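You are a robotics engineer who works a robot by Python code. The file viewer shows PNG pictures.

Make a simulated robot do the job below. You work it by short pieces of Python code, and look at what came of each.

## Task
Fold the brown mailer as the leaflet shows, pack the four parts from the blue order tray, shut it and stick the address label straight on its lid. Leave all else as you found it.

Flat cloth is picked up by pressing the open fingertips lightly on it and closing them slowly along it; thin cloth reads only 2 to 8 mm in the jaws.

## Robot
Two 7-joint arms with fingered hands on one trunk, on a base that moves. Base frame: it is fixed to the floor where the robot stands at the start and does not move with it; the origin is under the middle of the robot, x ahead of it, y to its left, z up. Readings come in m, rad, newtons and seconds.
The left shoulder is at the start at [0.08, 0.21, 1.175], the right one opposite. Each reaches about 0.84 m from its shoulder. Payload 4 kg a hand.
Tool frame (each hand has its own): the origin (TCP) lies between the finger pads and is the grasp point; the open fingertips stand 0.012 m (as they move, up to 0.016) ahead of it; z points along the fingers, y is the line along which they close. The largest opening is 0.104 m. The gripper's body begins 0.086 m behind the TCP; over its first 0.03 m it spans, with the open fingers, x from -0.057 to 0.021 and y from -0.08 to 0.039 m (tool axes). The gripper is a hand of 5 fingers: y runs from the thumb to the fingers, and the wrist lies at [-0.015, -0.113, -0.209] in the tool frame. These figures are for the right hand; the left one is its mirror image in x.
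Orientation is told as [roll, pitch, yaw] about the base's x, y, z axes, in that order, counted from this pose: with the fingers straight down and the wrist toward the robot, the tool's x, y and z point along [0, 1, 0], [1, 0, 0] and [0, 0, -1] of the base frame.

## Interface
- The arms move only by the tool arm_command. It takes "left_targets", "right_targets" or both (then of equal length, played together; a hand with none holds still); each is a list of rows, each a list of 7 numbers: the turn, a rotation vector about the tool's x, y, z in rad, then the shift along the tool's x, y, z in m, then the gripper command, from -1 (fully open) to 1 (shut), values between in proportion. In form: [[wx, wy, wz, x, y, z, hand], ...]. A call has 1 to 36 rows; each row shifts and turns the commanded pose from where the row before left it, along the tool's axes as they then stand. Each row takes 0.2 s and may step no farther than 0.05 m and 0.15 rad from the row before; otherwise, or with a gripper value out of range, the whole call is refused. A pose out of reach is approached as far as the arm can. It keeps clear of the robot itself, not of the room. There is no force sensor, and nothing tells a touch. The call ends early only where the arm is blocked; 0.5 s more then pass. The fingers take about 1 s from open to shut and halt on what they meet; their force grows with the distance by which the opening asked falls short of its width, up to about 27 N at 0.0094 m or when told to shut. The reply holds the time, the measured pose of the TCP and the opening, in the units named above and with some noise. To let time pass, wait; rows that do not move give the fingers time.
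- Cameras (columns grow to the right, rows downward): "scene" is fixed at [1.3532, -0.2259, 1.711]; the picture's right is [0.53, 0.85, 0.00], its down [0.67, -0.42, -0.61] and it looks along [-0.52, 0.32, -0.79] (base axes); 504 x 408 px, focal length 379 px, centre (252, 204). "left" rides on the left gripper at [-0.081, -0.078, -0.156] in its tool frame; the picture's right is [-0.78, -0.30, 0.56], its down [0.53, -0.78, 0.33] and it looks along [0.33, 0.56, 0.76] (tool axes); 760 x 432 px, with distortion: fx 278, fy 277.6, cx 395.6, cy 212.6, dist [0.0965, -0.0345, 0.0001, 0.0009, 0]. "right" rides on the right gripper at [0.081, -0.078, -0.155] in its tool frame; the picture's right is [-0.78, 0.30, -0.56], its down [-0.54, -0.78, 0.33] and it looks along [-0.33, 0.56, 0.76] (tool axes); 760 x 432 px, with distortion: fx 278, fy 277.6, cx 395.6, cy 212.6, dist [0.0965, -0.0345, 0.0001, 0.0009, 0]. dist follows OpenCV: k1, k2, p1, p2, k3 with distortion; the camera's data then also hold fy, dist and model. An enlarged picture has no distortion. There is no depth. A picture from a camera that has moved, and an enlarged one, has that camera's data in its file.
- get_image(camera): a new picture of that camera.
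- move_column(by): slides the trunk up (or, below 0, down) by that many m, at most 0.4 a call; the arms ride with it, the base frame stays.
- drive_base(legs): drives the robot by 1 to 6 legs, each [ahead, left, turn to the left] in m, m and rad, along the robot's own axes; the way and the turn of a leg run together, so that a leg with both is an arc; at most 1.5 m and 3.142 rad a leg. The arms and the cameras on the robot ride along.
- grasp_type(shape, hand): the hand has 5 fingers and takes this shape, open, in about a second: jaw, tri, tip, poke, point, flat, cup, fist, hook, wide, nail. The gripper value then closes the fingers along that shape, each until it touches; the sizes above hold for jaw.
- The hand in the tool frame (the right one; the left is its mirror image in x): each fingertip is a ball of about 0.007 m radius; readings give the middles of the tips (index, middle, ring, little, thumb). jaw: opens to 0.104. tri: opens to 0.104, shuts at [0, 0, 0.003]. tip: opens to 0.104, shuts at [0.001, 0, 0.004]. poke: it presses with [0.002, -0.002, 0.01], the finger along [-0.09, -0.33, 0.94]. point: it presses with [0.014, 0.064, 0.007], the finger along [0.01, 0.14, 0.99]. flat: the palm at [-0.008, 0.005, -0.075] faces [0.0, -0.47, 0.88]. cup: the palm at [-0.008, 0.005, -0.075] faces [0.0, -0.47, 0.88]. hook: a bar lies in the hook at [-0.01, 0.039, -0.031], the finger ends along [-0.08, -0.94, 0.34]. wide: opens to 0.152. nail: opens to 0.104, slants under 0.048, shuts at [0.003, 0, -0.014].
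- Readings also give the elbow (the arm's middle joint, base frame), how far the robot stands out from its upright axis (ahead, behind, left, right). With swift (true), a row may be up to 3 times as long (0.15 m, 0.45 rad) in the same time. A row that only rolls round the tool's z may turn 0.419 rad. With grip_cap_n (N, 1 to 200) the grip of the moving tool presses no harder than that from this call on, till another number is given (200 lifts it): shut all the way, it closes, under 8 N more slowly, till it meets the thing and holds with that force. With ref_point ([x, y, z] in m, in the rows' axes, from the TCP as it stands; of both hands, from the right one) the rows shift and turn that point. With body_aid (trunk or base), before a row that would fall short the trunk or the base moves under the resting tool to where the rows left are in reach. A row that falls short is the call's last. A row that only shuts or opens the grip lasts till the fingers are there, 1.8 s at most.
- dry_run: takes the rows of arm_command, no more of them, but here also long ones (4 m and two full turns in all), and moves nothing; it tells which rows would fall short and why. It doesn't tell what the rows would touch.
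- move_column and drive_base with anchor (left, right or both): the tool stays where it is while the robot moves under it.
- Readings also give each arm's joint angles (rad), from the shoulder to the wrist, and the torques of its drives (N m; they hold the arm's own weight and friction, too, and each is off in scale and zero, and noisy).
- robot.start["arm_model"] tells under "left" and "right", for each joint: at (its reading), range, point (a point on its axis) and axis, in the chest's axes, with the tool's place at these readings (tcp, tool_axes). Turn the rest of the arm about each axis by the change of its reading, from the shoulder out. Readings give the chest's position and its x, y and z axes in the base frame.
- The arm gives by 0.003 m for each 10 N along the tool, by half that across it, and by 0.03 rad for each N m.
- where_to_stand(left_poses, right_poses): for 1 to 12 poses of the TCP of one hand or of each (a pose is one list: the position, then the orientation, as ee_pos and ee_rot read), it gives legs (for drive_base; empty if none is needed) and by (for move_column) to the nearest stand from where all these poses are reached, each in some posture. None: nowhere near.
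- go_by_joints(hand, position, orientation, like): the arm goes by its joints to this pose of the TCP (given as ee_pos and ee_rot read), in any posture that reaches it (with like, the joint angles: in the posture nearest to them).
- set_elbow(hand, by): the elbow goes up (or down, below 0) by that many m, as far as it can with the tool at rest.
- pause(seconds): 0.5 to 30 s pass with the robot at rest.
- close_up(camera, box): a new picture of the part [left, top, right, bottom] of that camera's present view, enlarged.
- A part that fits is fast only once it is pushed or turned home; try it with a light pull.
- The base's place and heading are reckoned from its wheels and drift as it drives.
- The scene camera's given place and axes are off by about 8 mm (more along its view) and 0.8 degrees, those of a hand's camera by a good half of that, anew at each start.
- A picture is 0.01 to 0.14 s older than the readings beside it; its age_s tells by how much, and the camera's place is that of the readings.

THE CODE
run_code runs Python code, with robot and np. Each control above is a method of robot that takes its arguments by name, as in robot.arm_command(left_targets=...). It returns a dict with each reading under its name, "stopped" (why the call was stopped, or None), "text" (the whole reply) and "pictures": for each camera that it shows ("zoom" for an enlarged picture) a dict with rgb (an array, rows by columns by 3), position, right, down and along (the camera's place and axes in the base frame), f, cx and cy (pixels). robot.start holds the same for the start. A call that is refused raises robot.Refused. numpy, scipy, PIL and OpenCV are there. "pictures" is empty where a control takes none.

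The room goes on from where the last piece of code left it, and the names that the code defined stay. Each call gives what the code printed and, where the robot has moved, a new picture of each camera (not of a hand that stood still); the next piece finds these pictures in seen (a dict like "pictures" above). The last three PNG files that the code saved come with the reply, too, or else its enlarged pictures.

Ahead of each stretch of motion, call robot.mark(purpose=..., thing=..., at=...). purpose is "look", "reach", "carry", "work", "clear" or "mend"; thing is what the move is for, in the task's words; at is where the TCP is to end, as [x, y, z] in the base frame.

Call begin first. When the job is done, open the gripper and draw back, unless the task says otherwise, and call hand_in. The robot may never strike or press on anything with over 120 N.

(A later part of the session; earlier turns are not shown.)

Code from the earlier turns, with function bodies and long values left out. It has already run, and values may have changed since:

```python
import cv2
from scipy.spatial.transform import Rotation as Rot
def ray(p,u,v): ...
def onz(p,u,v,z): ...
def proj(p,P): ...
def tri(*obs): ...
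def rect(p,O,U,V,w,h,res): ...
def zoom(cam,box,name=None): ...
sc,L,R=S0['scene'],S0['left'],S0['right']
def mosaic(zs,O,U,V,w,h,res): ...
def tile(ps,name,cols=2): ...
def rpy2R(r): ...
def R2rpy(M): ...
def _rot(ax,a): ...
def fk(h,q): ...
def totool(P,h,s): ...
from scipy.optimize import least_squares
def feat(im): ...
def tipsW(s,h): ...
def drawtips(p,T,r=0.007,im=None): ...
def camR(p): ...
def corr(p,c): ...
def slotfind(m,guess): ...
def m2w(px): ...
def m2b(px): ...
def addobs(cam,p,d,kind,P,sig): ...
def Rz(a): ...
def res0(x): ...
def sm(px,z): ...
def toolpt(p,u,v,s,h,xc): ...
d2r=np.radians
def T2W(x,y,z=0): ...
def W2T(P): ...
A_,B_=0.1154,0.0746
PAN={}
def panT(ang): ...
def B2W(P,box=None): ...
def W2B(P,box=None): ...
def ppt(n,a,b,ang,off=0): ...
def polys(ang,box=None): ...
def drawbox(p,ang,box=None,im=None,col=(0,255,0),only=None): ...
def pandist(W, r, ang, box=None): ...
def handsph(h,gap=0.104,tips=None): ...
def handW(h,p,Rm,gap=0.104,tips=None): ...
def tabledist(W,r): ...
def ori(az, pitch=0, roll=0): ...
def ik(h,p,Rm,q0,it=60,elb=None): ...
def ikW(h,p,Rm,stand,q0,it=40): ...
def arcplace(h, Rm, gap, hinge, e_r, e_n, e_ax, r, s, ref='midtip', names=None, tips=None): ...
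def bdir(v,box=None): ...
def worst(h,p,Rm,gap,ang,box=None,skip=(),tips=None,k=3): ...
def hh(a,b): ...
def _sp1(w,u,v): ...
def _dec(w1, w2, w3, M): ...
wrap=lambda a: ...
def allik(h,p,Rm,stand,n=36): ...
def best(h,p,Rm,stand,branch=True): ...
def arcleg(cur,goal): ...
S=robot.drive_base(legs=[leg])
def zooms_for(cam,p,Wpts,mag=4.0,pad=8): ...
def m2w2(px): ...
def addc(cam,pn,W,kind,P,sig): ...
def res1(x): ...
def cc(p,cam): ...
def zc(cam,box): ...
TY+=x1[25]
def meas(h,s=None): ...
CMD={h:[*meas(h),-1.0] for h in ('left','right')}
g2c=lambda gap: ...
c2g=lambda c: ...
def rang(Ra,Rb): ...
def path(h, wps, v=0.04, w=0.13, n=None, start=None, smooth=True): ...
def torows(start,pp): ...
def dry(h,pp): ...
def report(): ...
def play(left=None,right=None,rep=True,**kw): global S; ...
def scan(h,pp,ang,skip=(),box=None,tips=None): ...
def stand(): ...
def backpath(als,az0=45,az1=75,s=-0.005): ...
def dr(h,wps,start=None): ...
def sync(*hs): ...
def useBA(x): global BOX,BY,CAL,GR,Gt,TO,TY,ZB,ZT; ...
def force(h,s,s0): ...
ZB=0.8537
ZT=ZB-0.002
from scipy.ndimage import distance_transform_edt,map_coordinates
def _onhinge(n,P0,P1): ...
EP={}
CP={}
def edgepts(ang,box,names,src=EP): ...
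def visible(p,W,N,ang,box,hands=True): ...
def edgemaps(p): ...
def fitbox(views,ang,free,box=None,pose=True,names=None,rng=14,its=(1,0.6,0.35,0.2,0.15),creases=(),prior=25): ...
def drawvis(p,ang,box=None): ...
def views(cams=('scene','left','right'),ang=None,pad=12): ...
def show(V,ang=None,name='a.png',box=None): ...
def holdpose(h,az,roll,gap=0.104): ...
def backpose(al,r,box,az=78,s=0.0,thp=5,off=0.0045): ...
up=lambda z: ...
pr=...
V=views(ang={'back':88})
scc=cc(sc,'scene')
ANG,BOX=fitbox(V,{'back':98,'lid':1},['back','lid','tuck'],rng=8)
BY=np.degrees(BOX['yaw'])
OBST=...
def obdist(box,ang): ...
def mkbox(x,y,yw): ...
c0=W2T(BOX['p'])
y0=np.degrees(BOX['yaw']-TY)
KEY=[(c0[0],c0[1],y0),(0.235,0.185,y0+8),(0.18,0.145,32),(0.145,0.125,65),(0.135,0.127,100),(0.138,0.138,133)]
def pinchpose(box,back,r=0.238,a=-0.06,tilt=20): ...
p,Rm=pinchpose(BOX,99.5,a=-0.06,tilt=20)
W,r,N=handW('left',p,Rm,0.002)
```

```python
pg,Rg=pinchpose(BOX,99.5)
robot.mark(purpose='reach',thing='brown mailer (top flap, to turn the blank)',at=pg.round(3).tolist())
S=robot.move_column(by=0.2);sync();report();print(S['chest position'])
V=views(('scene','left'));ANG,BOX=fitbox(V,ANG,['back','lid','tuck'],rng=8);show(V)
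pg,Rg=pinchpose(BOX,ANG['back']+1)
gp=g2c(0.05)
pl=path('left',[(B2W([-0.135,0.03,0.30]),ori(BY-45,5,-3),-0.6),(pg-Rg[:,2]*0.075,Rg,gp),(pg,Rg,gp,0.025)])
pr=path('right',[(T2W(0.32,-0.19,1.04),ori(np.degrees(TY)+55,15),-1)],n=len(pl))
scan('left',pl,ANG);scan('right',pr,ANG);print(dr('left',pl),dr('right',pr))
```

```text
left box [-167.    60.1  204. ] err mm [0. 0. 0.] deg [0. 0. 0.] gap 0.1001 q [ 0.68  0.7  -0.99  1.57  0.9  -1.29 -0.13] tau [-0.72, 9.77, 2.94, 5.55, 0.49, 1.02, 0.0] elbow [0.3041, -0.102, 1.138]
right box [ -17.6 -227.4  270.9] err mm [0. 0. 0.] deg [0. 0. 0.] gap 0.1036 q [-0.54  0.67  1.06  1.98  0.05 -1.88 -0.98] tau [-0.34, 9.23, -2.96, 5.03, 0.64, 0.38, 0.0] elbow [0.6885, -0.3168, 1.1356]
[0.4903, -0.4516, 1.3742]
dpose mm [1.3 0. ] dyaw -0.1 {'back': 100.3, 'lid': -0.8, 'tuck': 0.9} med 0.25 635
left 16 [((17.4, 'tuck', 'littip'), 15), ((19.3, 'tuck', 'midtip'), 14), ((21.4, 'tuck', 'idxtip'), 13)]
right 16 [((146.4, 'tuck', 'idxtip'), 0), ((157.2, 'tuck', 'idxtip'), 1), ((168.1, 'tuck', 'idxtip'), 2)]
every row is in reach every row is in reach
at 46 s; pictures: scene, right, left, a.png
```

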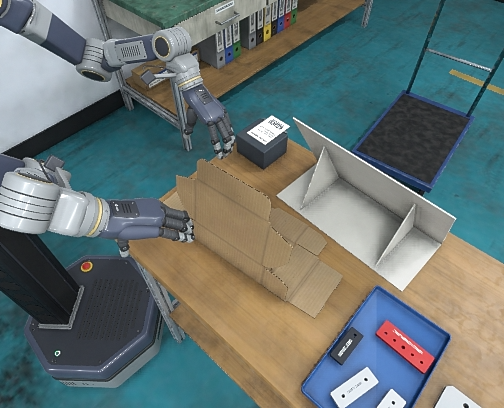

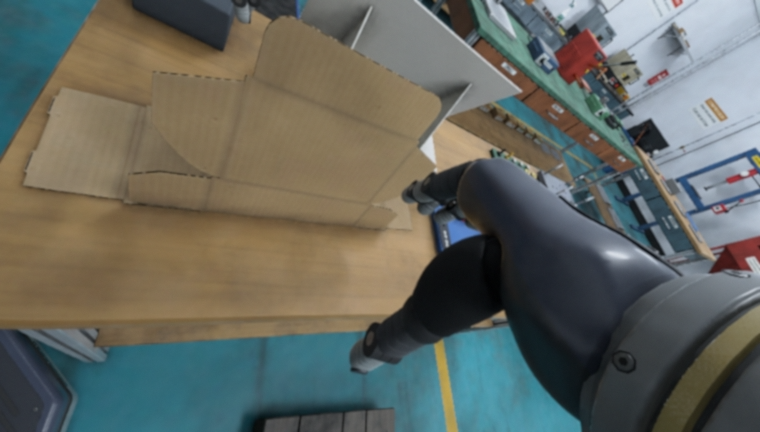

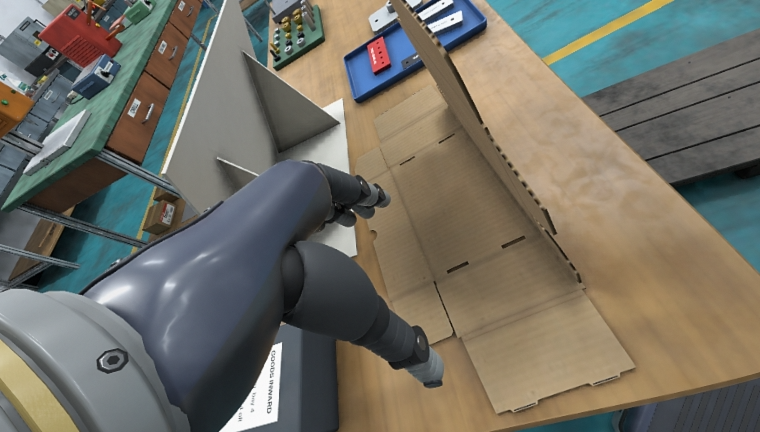

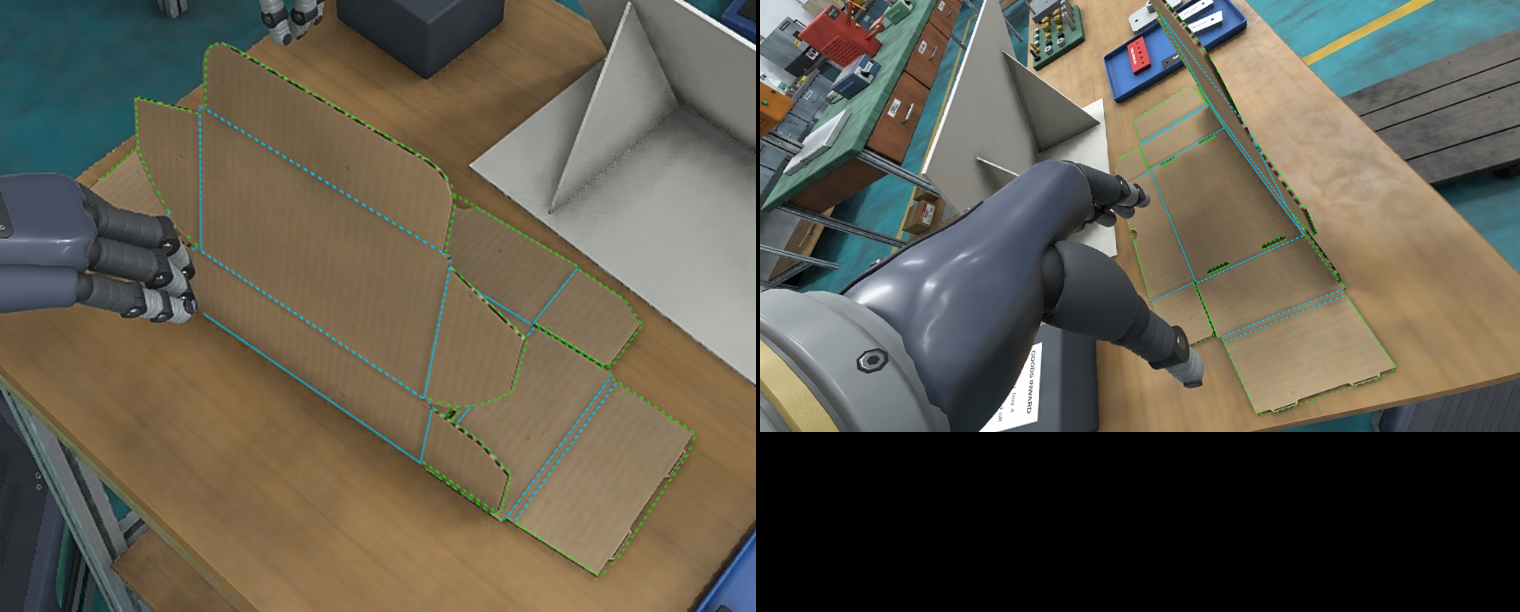

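```python
c0=W2T(BOX['p']);y0=np.degrees(BOX['yaw']-TY)
KEY=[(0.255,0.175,y0+1),(0.215,0.145,14),(0.17,0.125,36),(0.14,0.118,65),(0.133,0.122,100),(0.138,0.138,133)]
def turnwp(k,back):
    p,Rm=pinchpose(mkbox(*k),back);p[2]=pg[2]+0.003;return (p,Rm,1)
tw=[turnwp(k,b) for k,b in zip(KEY,(93,92,93,95,97,99))]
print(dr('left',pl[1::2]+tw))
robot.mark(purpose='reach',thing='brown mailer (top flap, to turn the blank)',at=pg.round(3).tolist())
play(left=pl,right=pr)
sync()
play(left=[(*CMD['left'][:2],1)],grip_cap_n=20)
V=views(('scene','left'));ANG,BOX=fitbox(V,ANG,['back','lid','tuck'],rng=8);show(V);print(S['left_fingertips'])
```

```text
every row is in reach
["left joints allow a turn about the tool's z of: [1.222, -4.887]", "right joints allow a turn about the tool's z of: [4.887, -0.349]"]
left box [-57.7 -29.5 233.2] err mm [ 2.3 -1.6 -0.2] deg [-0.1 -0.1  0.2] gap 0.0493 q [ 0.12  1.08 -0.82  0.78  1.6  -1.5  -1.84] tau [-1.02, 14.72, 2.64, 4.62, 1.13, 0.43, 0.07] elbow [0.4382, -0.0357, 1.2224]
right box [   7.  -413.8  187.7] err mm [-0.6 -1.5  0.4] deg [-0.   0.   0.1] gap 0.1036 q [-0.2   0.41  1.45  1.88  0.52 -1.83 -1.35] tau [-0.94, 5.45, -1.96, 6.12, 1.04, 0.1, 0.0] elbow [0.7281, -0.3724, 1.0983]
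["left joints allow a turn about the tool's z of: [1.222, -4.887]"]
left box [-57.7 -29.2 233.2] err mm [-0.   0.2  0. ] deg [ 0.  -0.1  0.1] gap 0.0 q [ 0.12  1.08 -0.82  0.78  1.6  -1.5  -1.84] tau [-0.65, 14.05, 2.75, 4.36, 1.24, 0.45, 0.01] elbow [0.4382, -0.0357, 1.2224]
right box [   6.8 -413.8  187.6] err mm [-0.1 -0.1 -0.1] deg [0. 0. 0.] gap 0.1036 q [-0.2   0.41  1.44  1.88  0.52 -1.83 -1.35] tau [-0.64, 6.11, -2.23, 5.8, 0.96, 0.15, -0.02] elbow [0.7281, -0.3724, 1.0983]
dpose mm [-1.4 -1.6] dyaw 1.2 {'back': 100.5, 'lid': 2.4, 'tuck': -1.9} med 0.2 524
[[-0.0059, 0.0054, 0.0037], [0.0116, 0.0047, 0.0042], [0.0281, 0.0038, 0.0004], [0.0428, 0.0024, -0.0119], [-0.0009, -0.0076, 0.0025]]
at 53 s; pictures: scene, right, left, a.png
```

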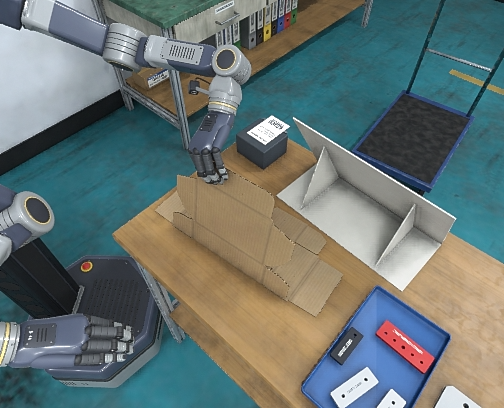

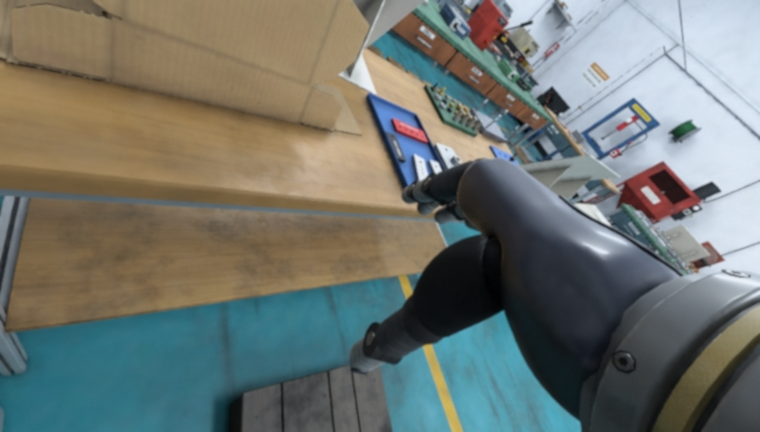

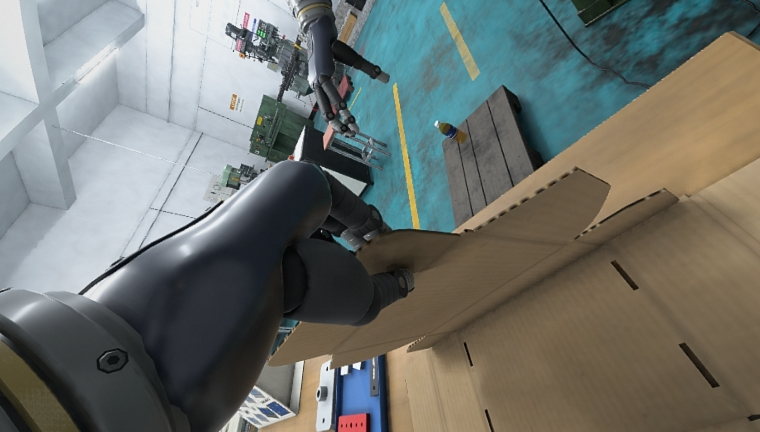

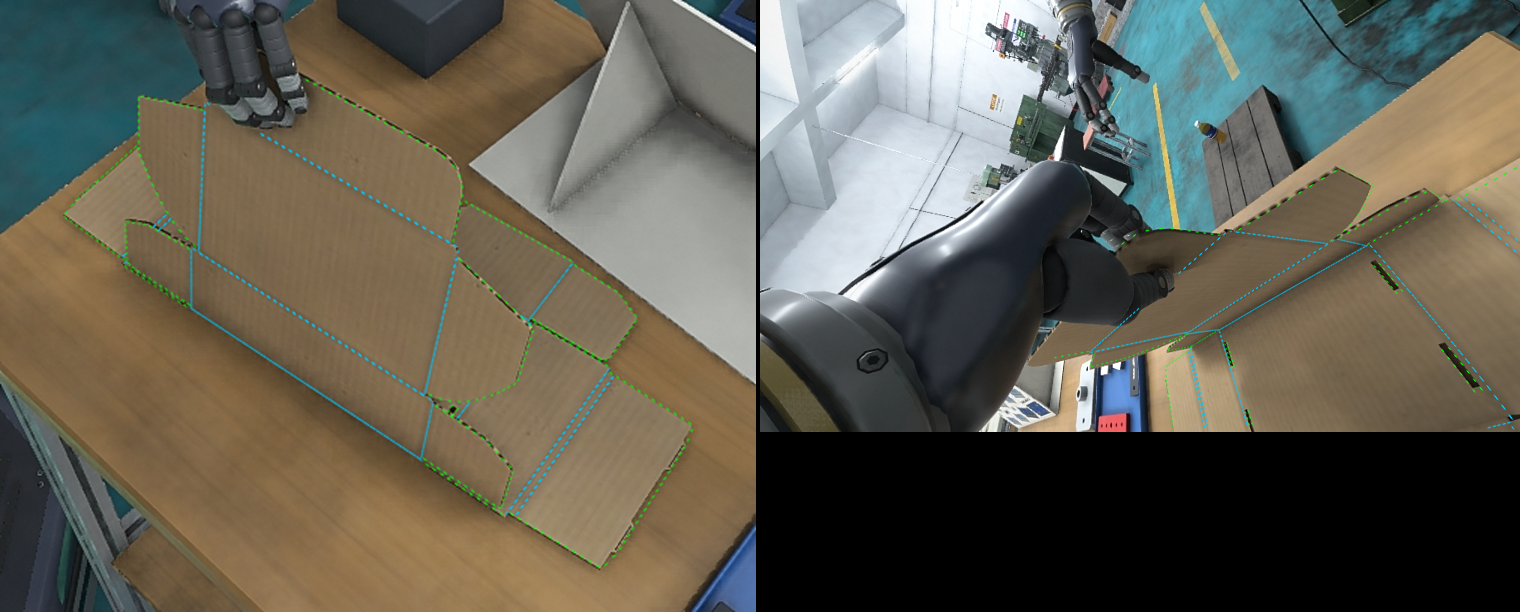

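```python
def turnwp(k,back):
    p,_=pinchpose(mkbox(*k),back);_,Rm=pinchpose(mkbox(*k),94);p[2]=pg[2]+0.004;return (p,Rm,1)
tw=[turnwp(k,b) for k,b in zip(KEY,(90,88,90,93,95,97))]
pl=path('left',tw[:3],v=0.016,w=0.07)
robot.mark(purpose='carry',thing='brown mailer (slide and turn it to face me on the corner)',at=tw[-1][0].round(3).tolist())
play(left=pl)
BOX=mkbox(*KEY[2]);ANG={'back':90,'lid':0,'tuck':4}
V=views(('scene','left','right'));ANG,BOX=fitbox(V,ANG,['back','lid','tuck'],rng=25,its=(1,.7,.5,.3,.2,.12,.1));show(V);print(W2T(BOX['p']),np.degrees(BOX['yaw']-TY))
```

```text
["left joints allow a turn about the tool's z of: [2.967, -4.189]"]
left box [-133.8 -176.4  236.7] err mm [-3.   0.3 -0.7] deg [ 0.2  0.2 -0.2] gap 0.0 q [ 0.18  0.73 -1.1   1.74  0.79 -1.22 -0.61] tau [-1.35, 8.04, 2.36, 4.43, 0.33, 1.09, 0.0] elbow [0.3956, -0.0906, 1.1443]
right box [  -0.4 -412.3  188.1] err mm [-0.2 -0.   0.4] deg [0. 0. 0.] gap 0.1036 q [-0.19  0.42  1.44  1.88  0.51 -1.83 -1.34] tau [-0.73, 6.25, -2.09, 5.53, 0.96, 0.2, -0.02] elbow [0.7305, -0.3742, 1.0994]
dpose mm [-15.1  18.5] dyaw 6.65 {'back': 86.0, 'lid': 0.4, 'tuck': 10.3} med 0.06 609
[0.1469 0.131  0.8527] 42.649140373932205
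at 56 s; pictures: scene, left, a.png
```

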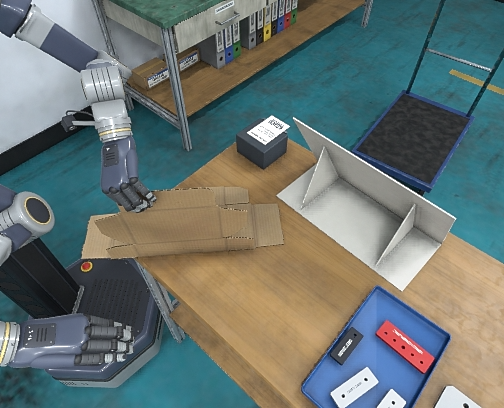

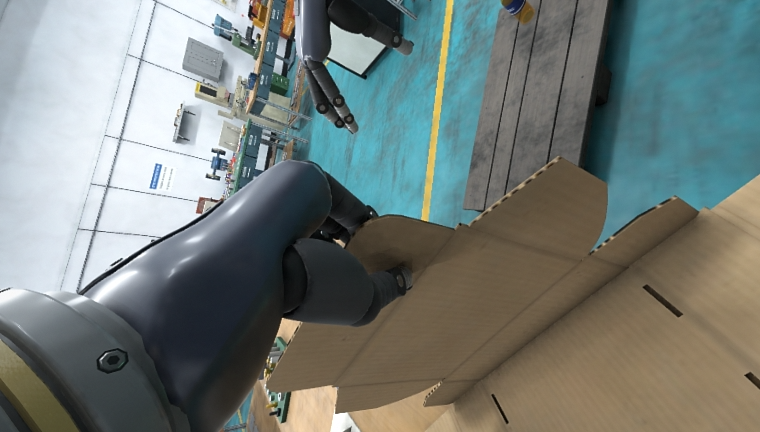

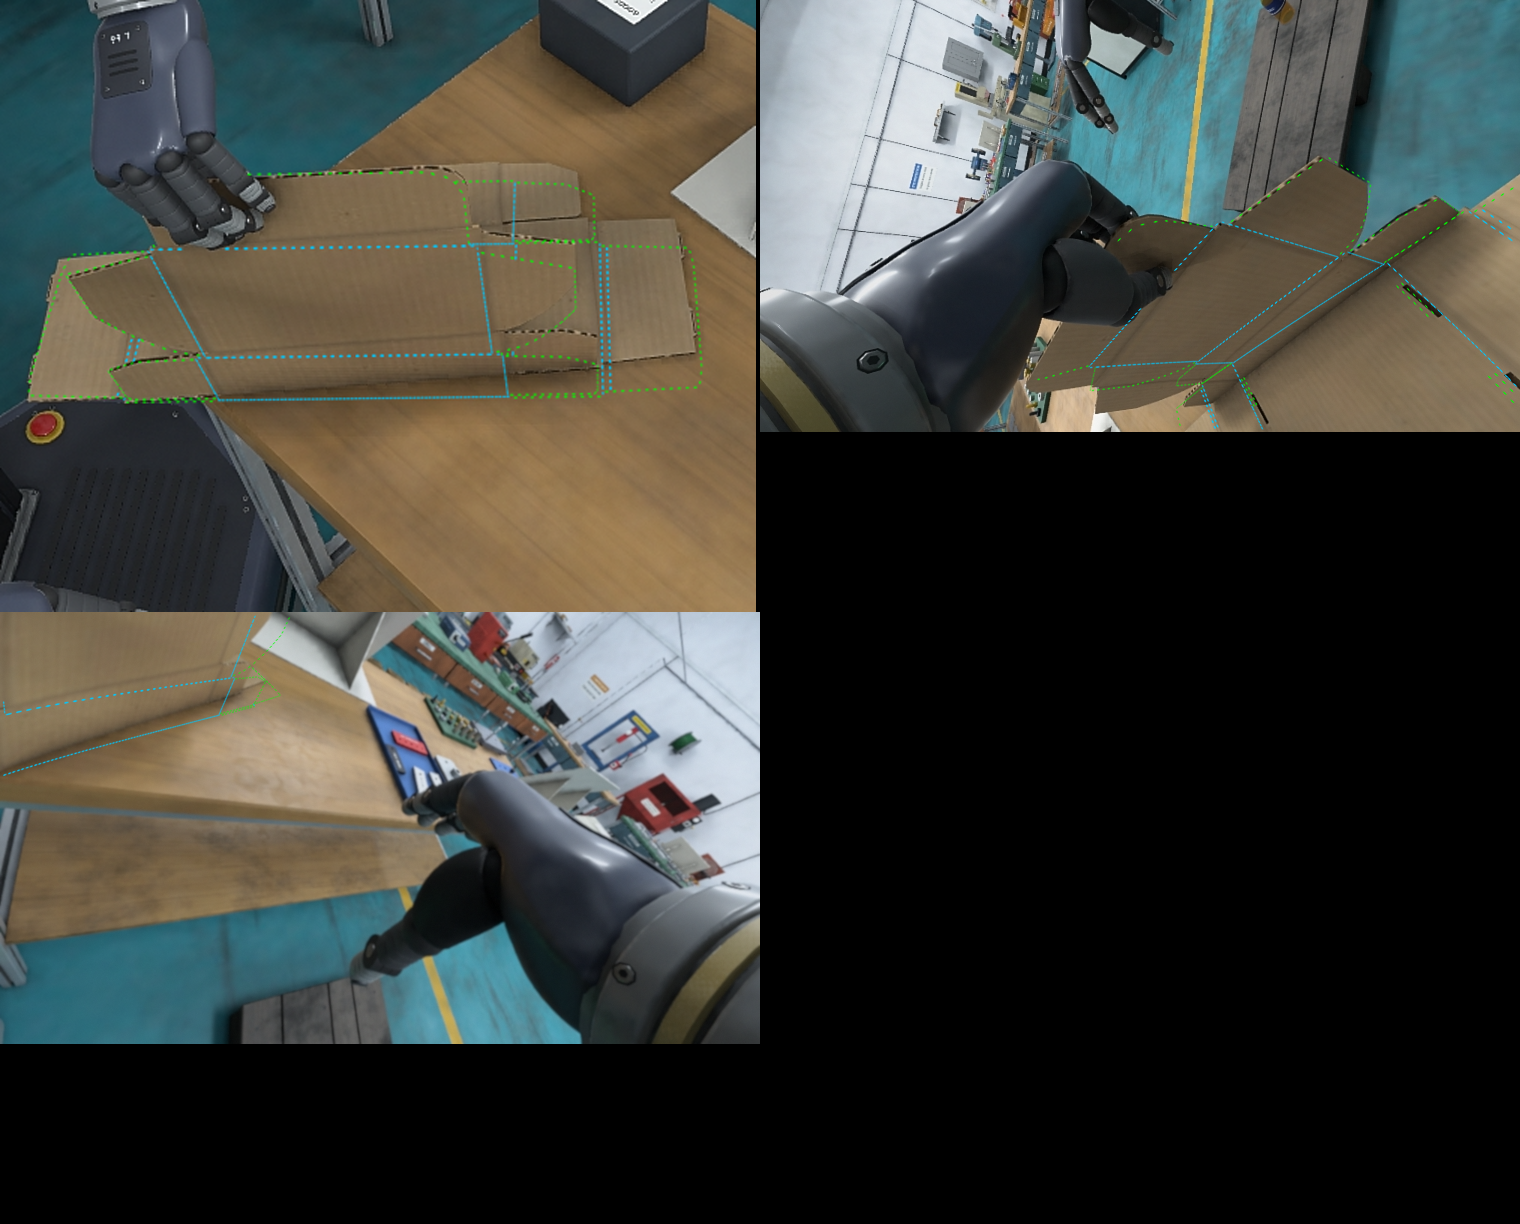

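```python
def boxR(box): return Rz(box['yaw'])@(Rot.from_rotvec([*box['tilt'],0]).as_matrix() if 'tilt' in box else np.eye(3))
def B2W(P,box=None):
    box=box or BOX;return np.asarray(P,float)@boxR(box).T+box['p']
def W2B(P,box=None):
    box=box or BOX;return (np.asarray(P,float)-box['p'])@boxR(box)
def fitbox(views,ang,free,box=None,pose=True,names=None,rng=14,its=(1,0.6,0.35,0.2,0.15),creases=(),prior=25,tilt=False,quiet=False):
    box=dict(box or BOX);ang=dict(ang);names=names or [n for n in PAN if len(EP[n])];M=[edgemaps(v) for v in views];a0=np.array([ang.get(k,0) for k in free],float)
    def unpack(x):
        b=dict(box)
        if pose: b.update(p=box['p']+[x[0],x[1],x[3] if tilt else 0],yaw=box['yaw']+x[2])
        if tilt: b['tilt']=np.array(box.get('tilt',[0,0]))+x[4:6]
        return {**ang,**{k:a0[i]+np.degrees(x[6+i]) for i,k in enumerate(free)}},b
    def pts(a,b):
        W,D,N=edgepts(a,b,names)
        if creases:
            W2,D2,N2=edgepts(a,b,creases,CP);W,D,N=np.r_[W,W2],np.r_[D,D2],np.r_[N,N2]
        return W,D,N
    x=np.zeros(6+len(free))
    for sc_ in list(its)+[None]:
        a,b=unpack(x);W,D,N=pts(a,b);mt=[];score=[]
        for v,m in zip(views,M):
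            i=np.where(visible(v,W,N,a,b))[0]
            if not len(i): continue
            uv=proj(v,W[i]);t=proj(v,W[i]+D[i]*1e-3)-uv;t/=np.linalg.norm(t,axis=1)[:,None]+1e-9;nr=t[:,::-1]*[1,-1]
            ppm=v['f']/((W[i]-v['position'])@v['along'])/1000
            s=np.linspace(-1,1,41)[None]*(rng*sc_ if sc_ else 1.6)*ppm[:,None];X=uv[:,None]+s[...,None]*nr[:,None]
            G=[map_coordinates(m[k],[X[...,1],X[...,0]],order=1) for k in range(3)]
            g=np.sqrt(np.maximum(G[0]*nr[:,:1]**2+2*G[1]*nr[:,:1]*nr[:,1:]+G[2]*nr[:,1:]**2,0));tt=np.sqrt(G[0]+G[2])+1e-6;g=np.minimum(g,25)*(g/tt)**4*(1-0.4*np.linspace(-1,1,41)**2)
            j=g.argmax(1);w=np.clip(g.max(1)/8,0,1)*(g.max(1)>2.5);mt.append((v,i,X[np.arange(len(i)),j],nr,w/ppm));score+=list(w)
        if sc_ is None: break
        def f(x):
            W=pts(*unpack(x))[0];return np.concatenate([((proj(v,W[i])-X)*nr).sum(1)*w for v,i,X,nr,w in mt]+[np.degrees(x[6:])/prior,x[:6]*10])
        so=least_squares(f,x,loss='cauchy',f_scale=max(0.8,rng/4*sc_),x_scale=np.r_[.001,.001,.01,.001,.01,.01,[.02]*len(free)],max_nfev=12);x=so.x
    global SCORE;SCORE=np.mean(score)
    if not quiet: print('dpose mm',(x[:2]@Rz(box['yaw'])[:2,:2]*1000).round(1),'dyaw',round(np.degrees(x[2]),2),('z %.1f tilt %s'%((b['p'][2]-ZB+0.001)*1000,np.degrees(b['tilt']).round(1)) if tilt else ''),{k:round(float(a[k]),1) for k in free},'score',round(SCORE,2),len(score))
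    return a,b
LONG=(1,1,.8,.6,.45,.3,.2,.12,.1)
BOX=mkbox(0.14,0.14,46);ANG,BOX=fitbox(V,ANG,['back','lid','tuck','sideM','inM'],rng=22,its=LONG,tilt=True);show(V);print(W2T(BOX['p']),np.degrees(BOX['yaw']-TY),S['left_fingertips'])
```

```text
dpose mm [-6.7  2.1] dyaw 0.69 z 1.2 tilt [ 0.5 -0. ] {'back': 84.7, 'lid': 1.9, 'tuck': 1.5, 'sideM': 0.8, 'inM': -5.1} score 0.83 593
[0.1338 0.1366 0.8539] 46.693976964193695 [[-0.0044, 0.0053, 0.0035], [0.0126, 0.0037, 0.004], [0.0283, 0.0035, 0.0006], [0.0437, 0.0017, -0.0126], [0.0003, -0.0073, 0.0034]]
at 56 s; pictures: a.png
```

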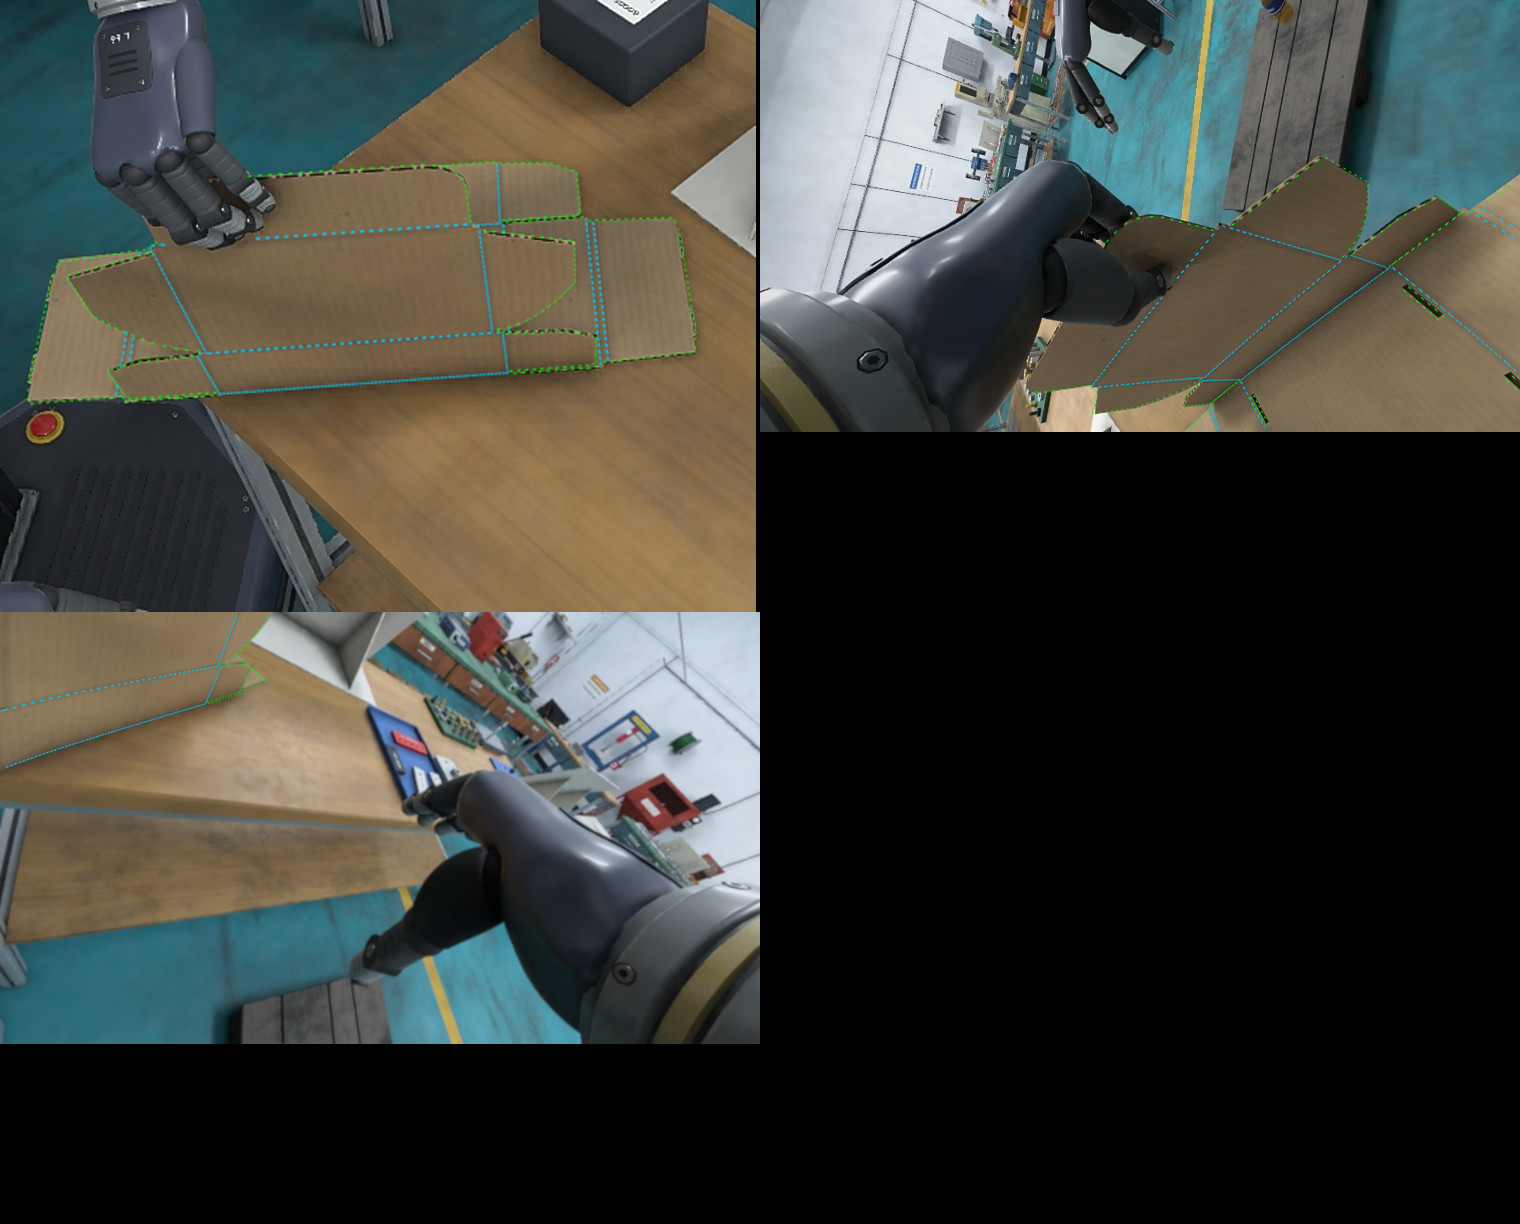

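```python
def carrywp(k,db=0):
    b=mkbox(*k);bf=dict(p=np.r_[BOX['p'][:2],ZB-0.001],yaw=BOX['yaw']);pb=W2B(CMD['left'][0],bf)+[0,db,0]
    return (B2W(pb,b),Rz(b['yaw']-BOX['yaw'])@CMD['left'][1],1)
K2=[(0.127,0.118,54),(0.122,0.113,75),(0.124,0.117,98),(0.131,0.127,118)]
print([obdist(mkbox(*k),ANG) for k in K2])
tw=[carrywp(k,d) for k,d in zip(K2,(-0.003,0.008,0.018,0.025))]
pl=path('left',tw,v=0.018,w=0.085);print(dr('left',pl+[carrywp((0.138,0.138,135),0.03)]),hh((*pl[-1][:2],0),(*CMD['right'][:2],0.104)))
robot.mark(purpose='carry',thing='brown mailer (slide and turn it to face me on the corner)',at=tw[-1][0].round(3).tolist())
play(left=pl)
BOX=mkbox(*K2[-1]);ANG={'back':91,'lid':0,'tuck':0}
V=views(('scene','left','right'));ANG,BOX=fitbox(V,ANG,['back','lid','tuck'],rng=25,its=LONG);show(V);print(W2T(BOX['p']),np.degrees(BOX['yaw']-TY))
```

```text
[[33, 109, 278], [41, 66, 358], [92, 63, 384], [142, 63, 318]]
every row is in reach (np.float64(150.6), 'cam', 'cam')
["left joints allow a turn about the tool's z of: [2.269, -1.745]"]
left box [ 40.6 -77.4 236.9] err mm [-0.3  1.5  0.1] deg [ 0.1  0.3 -0.2] gap 0.0 q [-0.25  0.84 -0.93  1.42 -0.04 -1.6   0.59] tau [-1.29, 13.0, 2.19, 4.3, -0.73, 0.69, 0.06] elbow [0.4855, -0.1135, 1.1667]
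right box [-111.4 -358.9  189.7] err mm [-0.1 -0.3  0.2] deg [0. 0. 0.] gap 0.1036 q [-0.2   0.41  1.45  1.88  0.52 -1.83 -1.35] tau [-0.65, 5.98, -1.94, 5.87, 1.01, 0.08, -0.01] elbow [0.7323, -0.3731, 1.0999]
dpose mm [  8.3 -23.7] dyaw -4.51  {'back': 94.8, 'lid': 0.6, 'tuck': 2.9} score 0.84 716
[0.148  0.1455 0.8527] 113.48653452982127
at 59 s; pictures: scene, left, a.png
```

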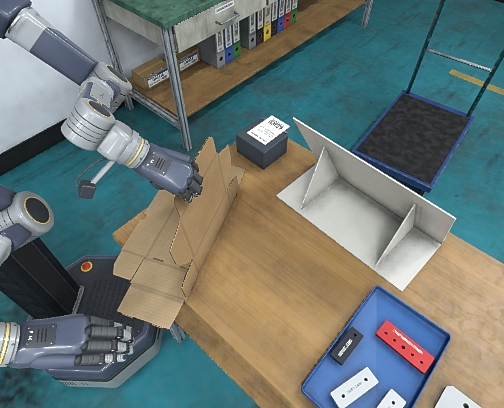

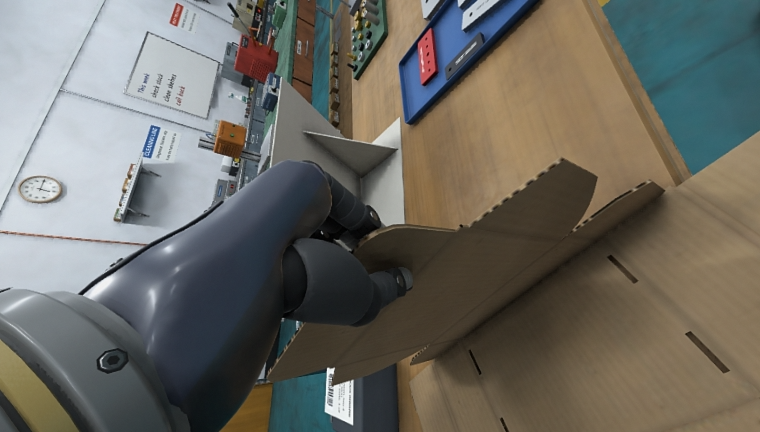

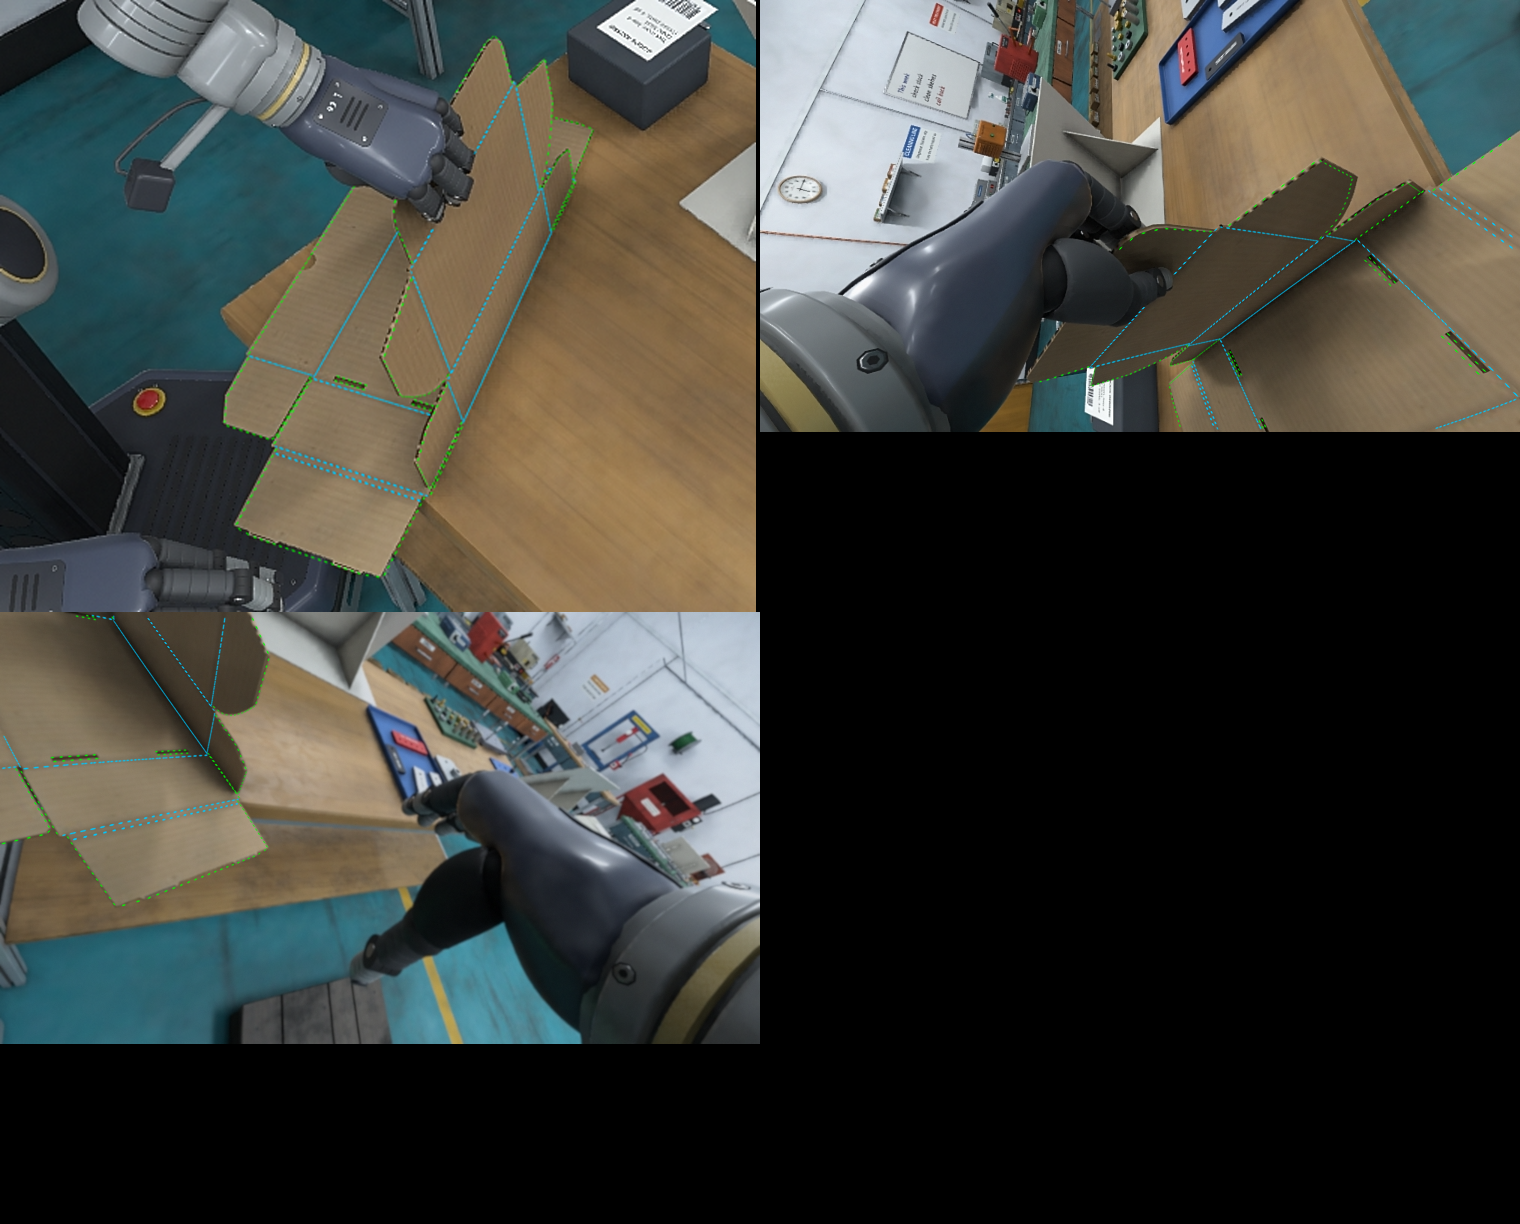

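```python
kf=(0.136,0.136,134);tw=[carrywp(kf,0.018)]
pl=path('left',tw,v=0.014,w=0.07);print(dr('left',pl))
play(left=pl)
BOX=mkbox(*kf);ANG={'back':98,'lid':0,'tuck':0}
V=views(('scene','left','right'));ANG,BOX=fitbox(V,ANG,['back','lid','tuck'],rng=25,its=LONG);show(V);print(W2T(BOX['p']),np.degrees(BOX['yaw']-TY))
```

```text
every row is in reach
["left joints allow a turn about the tool's z of: [2.443, -1.396]"]
left box [-45.8 -38.2 236.4] err mm [ 2.9  0.7 -1. ] deg [ 0.1  0.2 -0.2] gap 0.0 q [-0.36  0.88 -0.86  1.31 -0.16 -1.81  0.85] tau [0.07, 12.16, 1.8, 4.1, -0.83, 0.43, -0.07] elbow [0.5117, -0.1298, 1.175]
right box [-377.9  -22.8  188. ] err mm [-0.4  0.1  0.3] deg [0. 0. 0.] gap 0.1036 q [-0.2   0.41  1.45  1.88  0.52 -1.83 -1.35] tau [-0.9, 5.89, -2.18, 5.8, 0.97, 0.16, -0.03] elbow [0.7288, -0.3725, 1.1023]
dpose mm [ 1.7 17.2] dyaw -0.21  {'back': 95.1, 'lid': 0.4, 'tuck': 2.0} score 0.88 752
[0.1225 0.1253 0.8527] 133.78717434240468
at 62 s; pictures: scene, left, a.png
```

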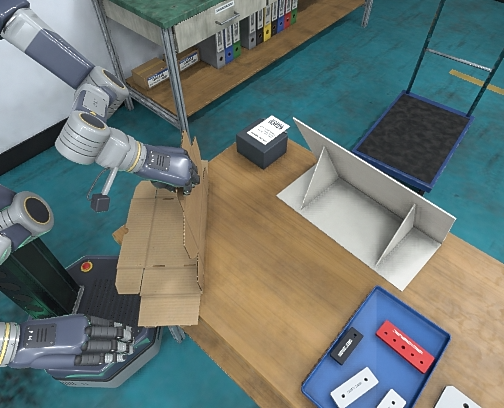

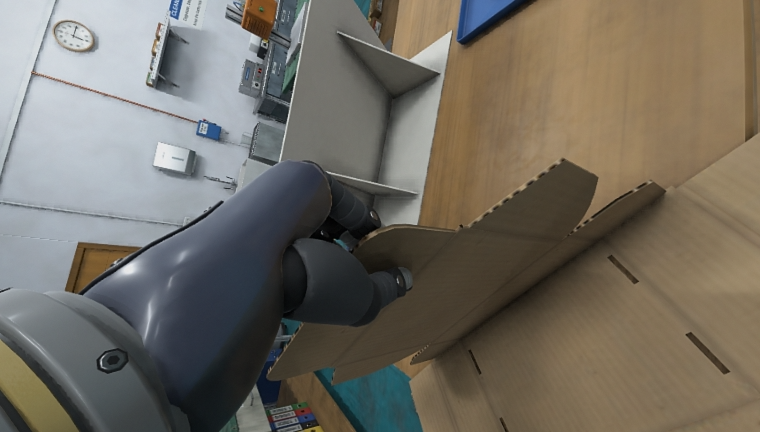

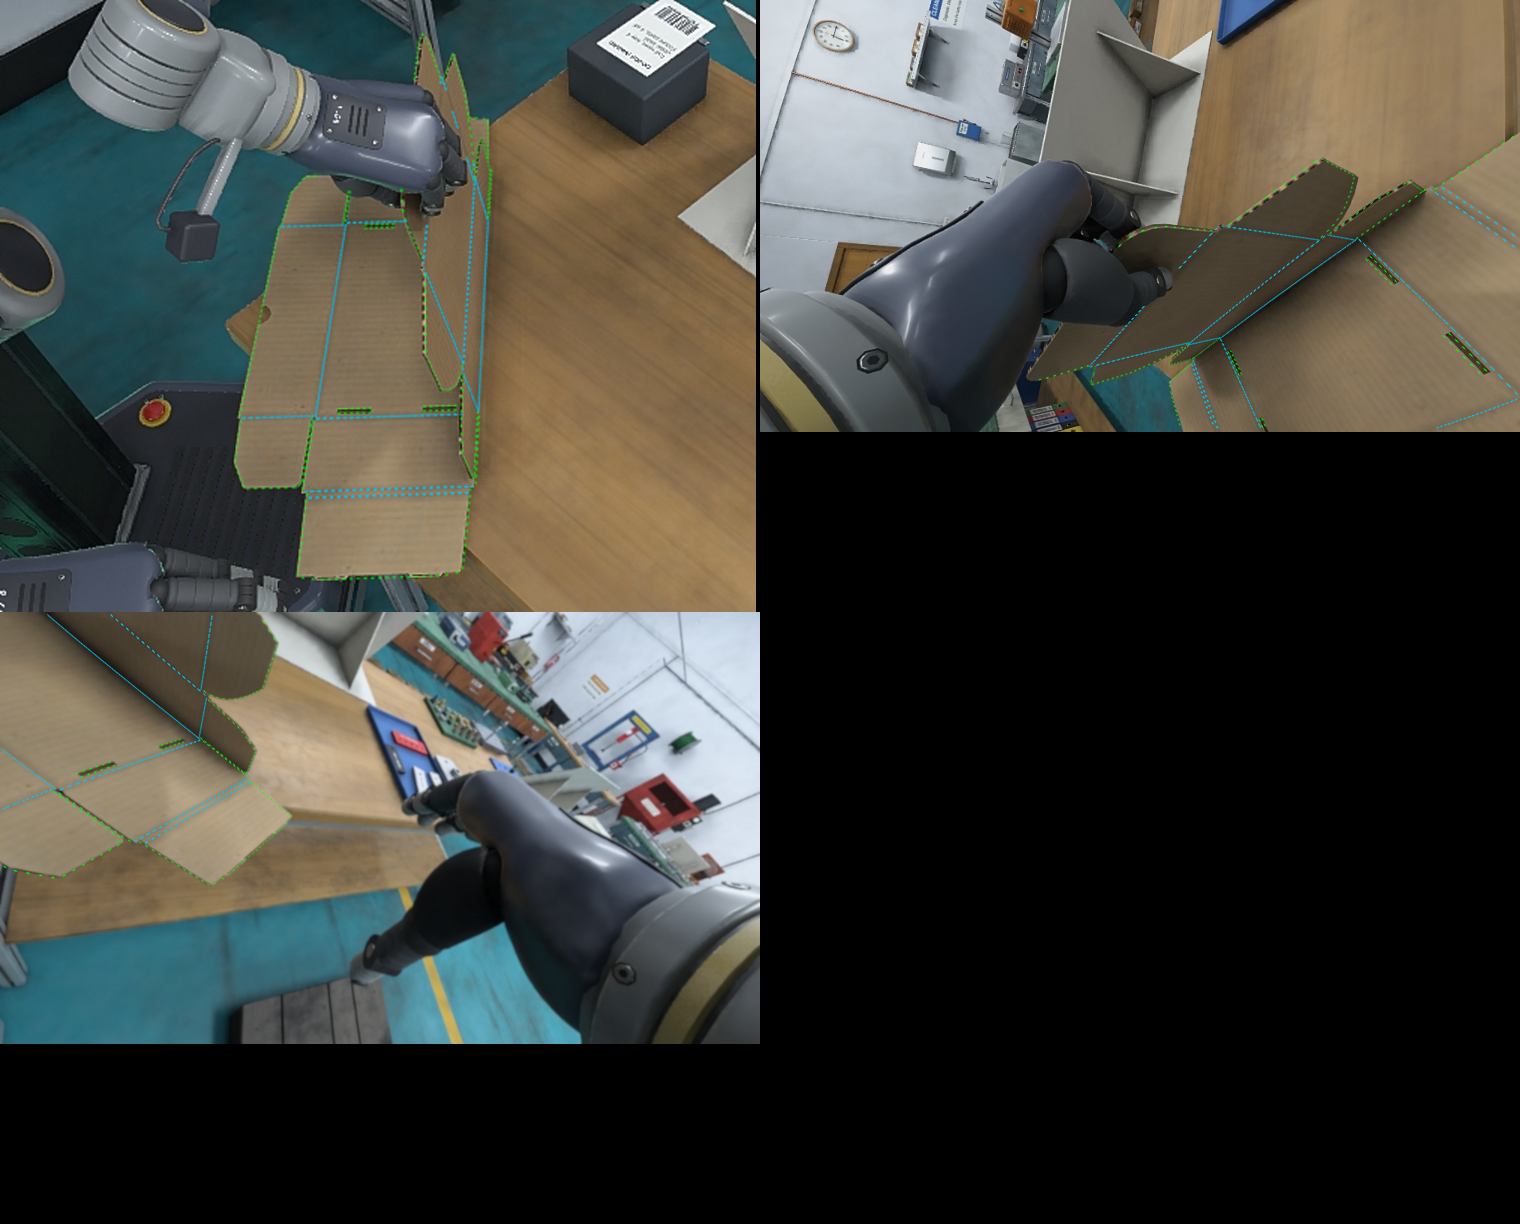

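```python
BY=np.degrees(BOX['yaw'])
for h,sg in (('left',1),('right',-1)): print(h,W2B(np.array(S['chest position'])+np.array(S['chest axes']).T@[0.077,sg*0.21,0]))
res=[]
FLAT=('base','table','sideP','rimP','inP','sideM','rimM','inM')
for gap in (0.104,0.07,0.05):
  for az in (180,190,200,215):
    for rl in (0,-8,-14):
      R3,hz=holdpose('left',BY+az,rl,gap)
      for b0 in (-0.03,-0.02,-0.01,0.0):
        p3=B2W([0.035,b0,0.001+hz]);w=worst('left',p3,R3,gap,{'back':100,'front':123},skip=FLAT,k=1)[0];res.append((w[0],gap,az,rl,b0,w[1:]))
for g in (0.104,0.07,0.05): print(sorted([r for r in res if r[1]==g])[::-1][:4])
```

```text
left [0.2472 0.352  0.5239]
right [-0.172   0.3771  0.5234]
[(-4.5, 0.104, 200, 0, 0.0, ('lid', 'palm')), (-7.6, 0.104, 190, 0, 0.0, ('dustP', 'wrist')), (-7.8, 0.104, 215, 0, 0.0, ('back', 'littip')), (-12.3, 0.104, 215, -8, 0.0, ('lid', 'palm'))]
[(-4.4, 0.07, 200, 0, 0.0, ('lid', 'palm')), (-7.3, 0.07, 215, 0, 0.0, ('back', 'lit')), (-7.5, 0.07, 190, 0, 0.0, ('dustP', 'wrist')), (-11.9, 0.07, 215, -8, 0.0, ('lid', 'palm'))]
[(-4.3, 0.05, 200, 0, 0.0, ('lid', 'palm')), (-5.1, 0.05, 215, 0, 0.0, ('back', 'lit')), (-7.4, 0.05, 190, 0, 0.0, ('dustP', 'wrist')), (-11.4, 0.05, 215, -8, 0.0, ('lid', 'palm'))]
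at 62 s; pictures: none, as the robot has not moved
```

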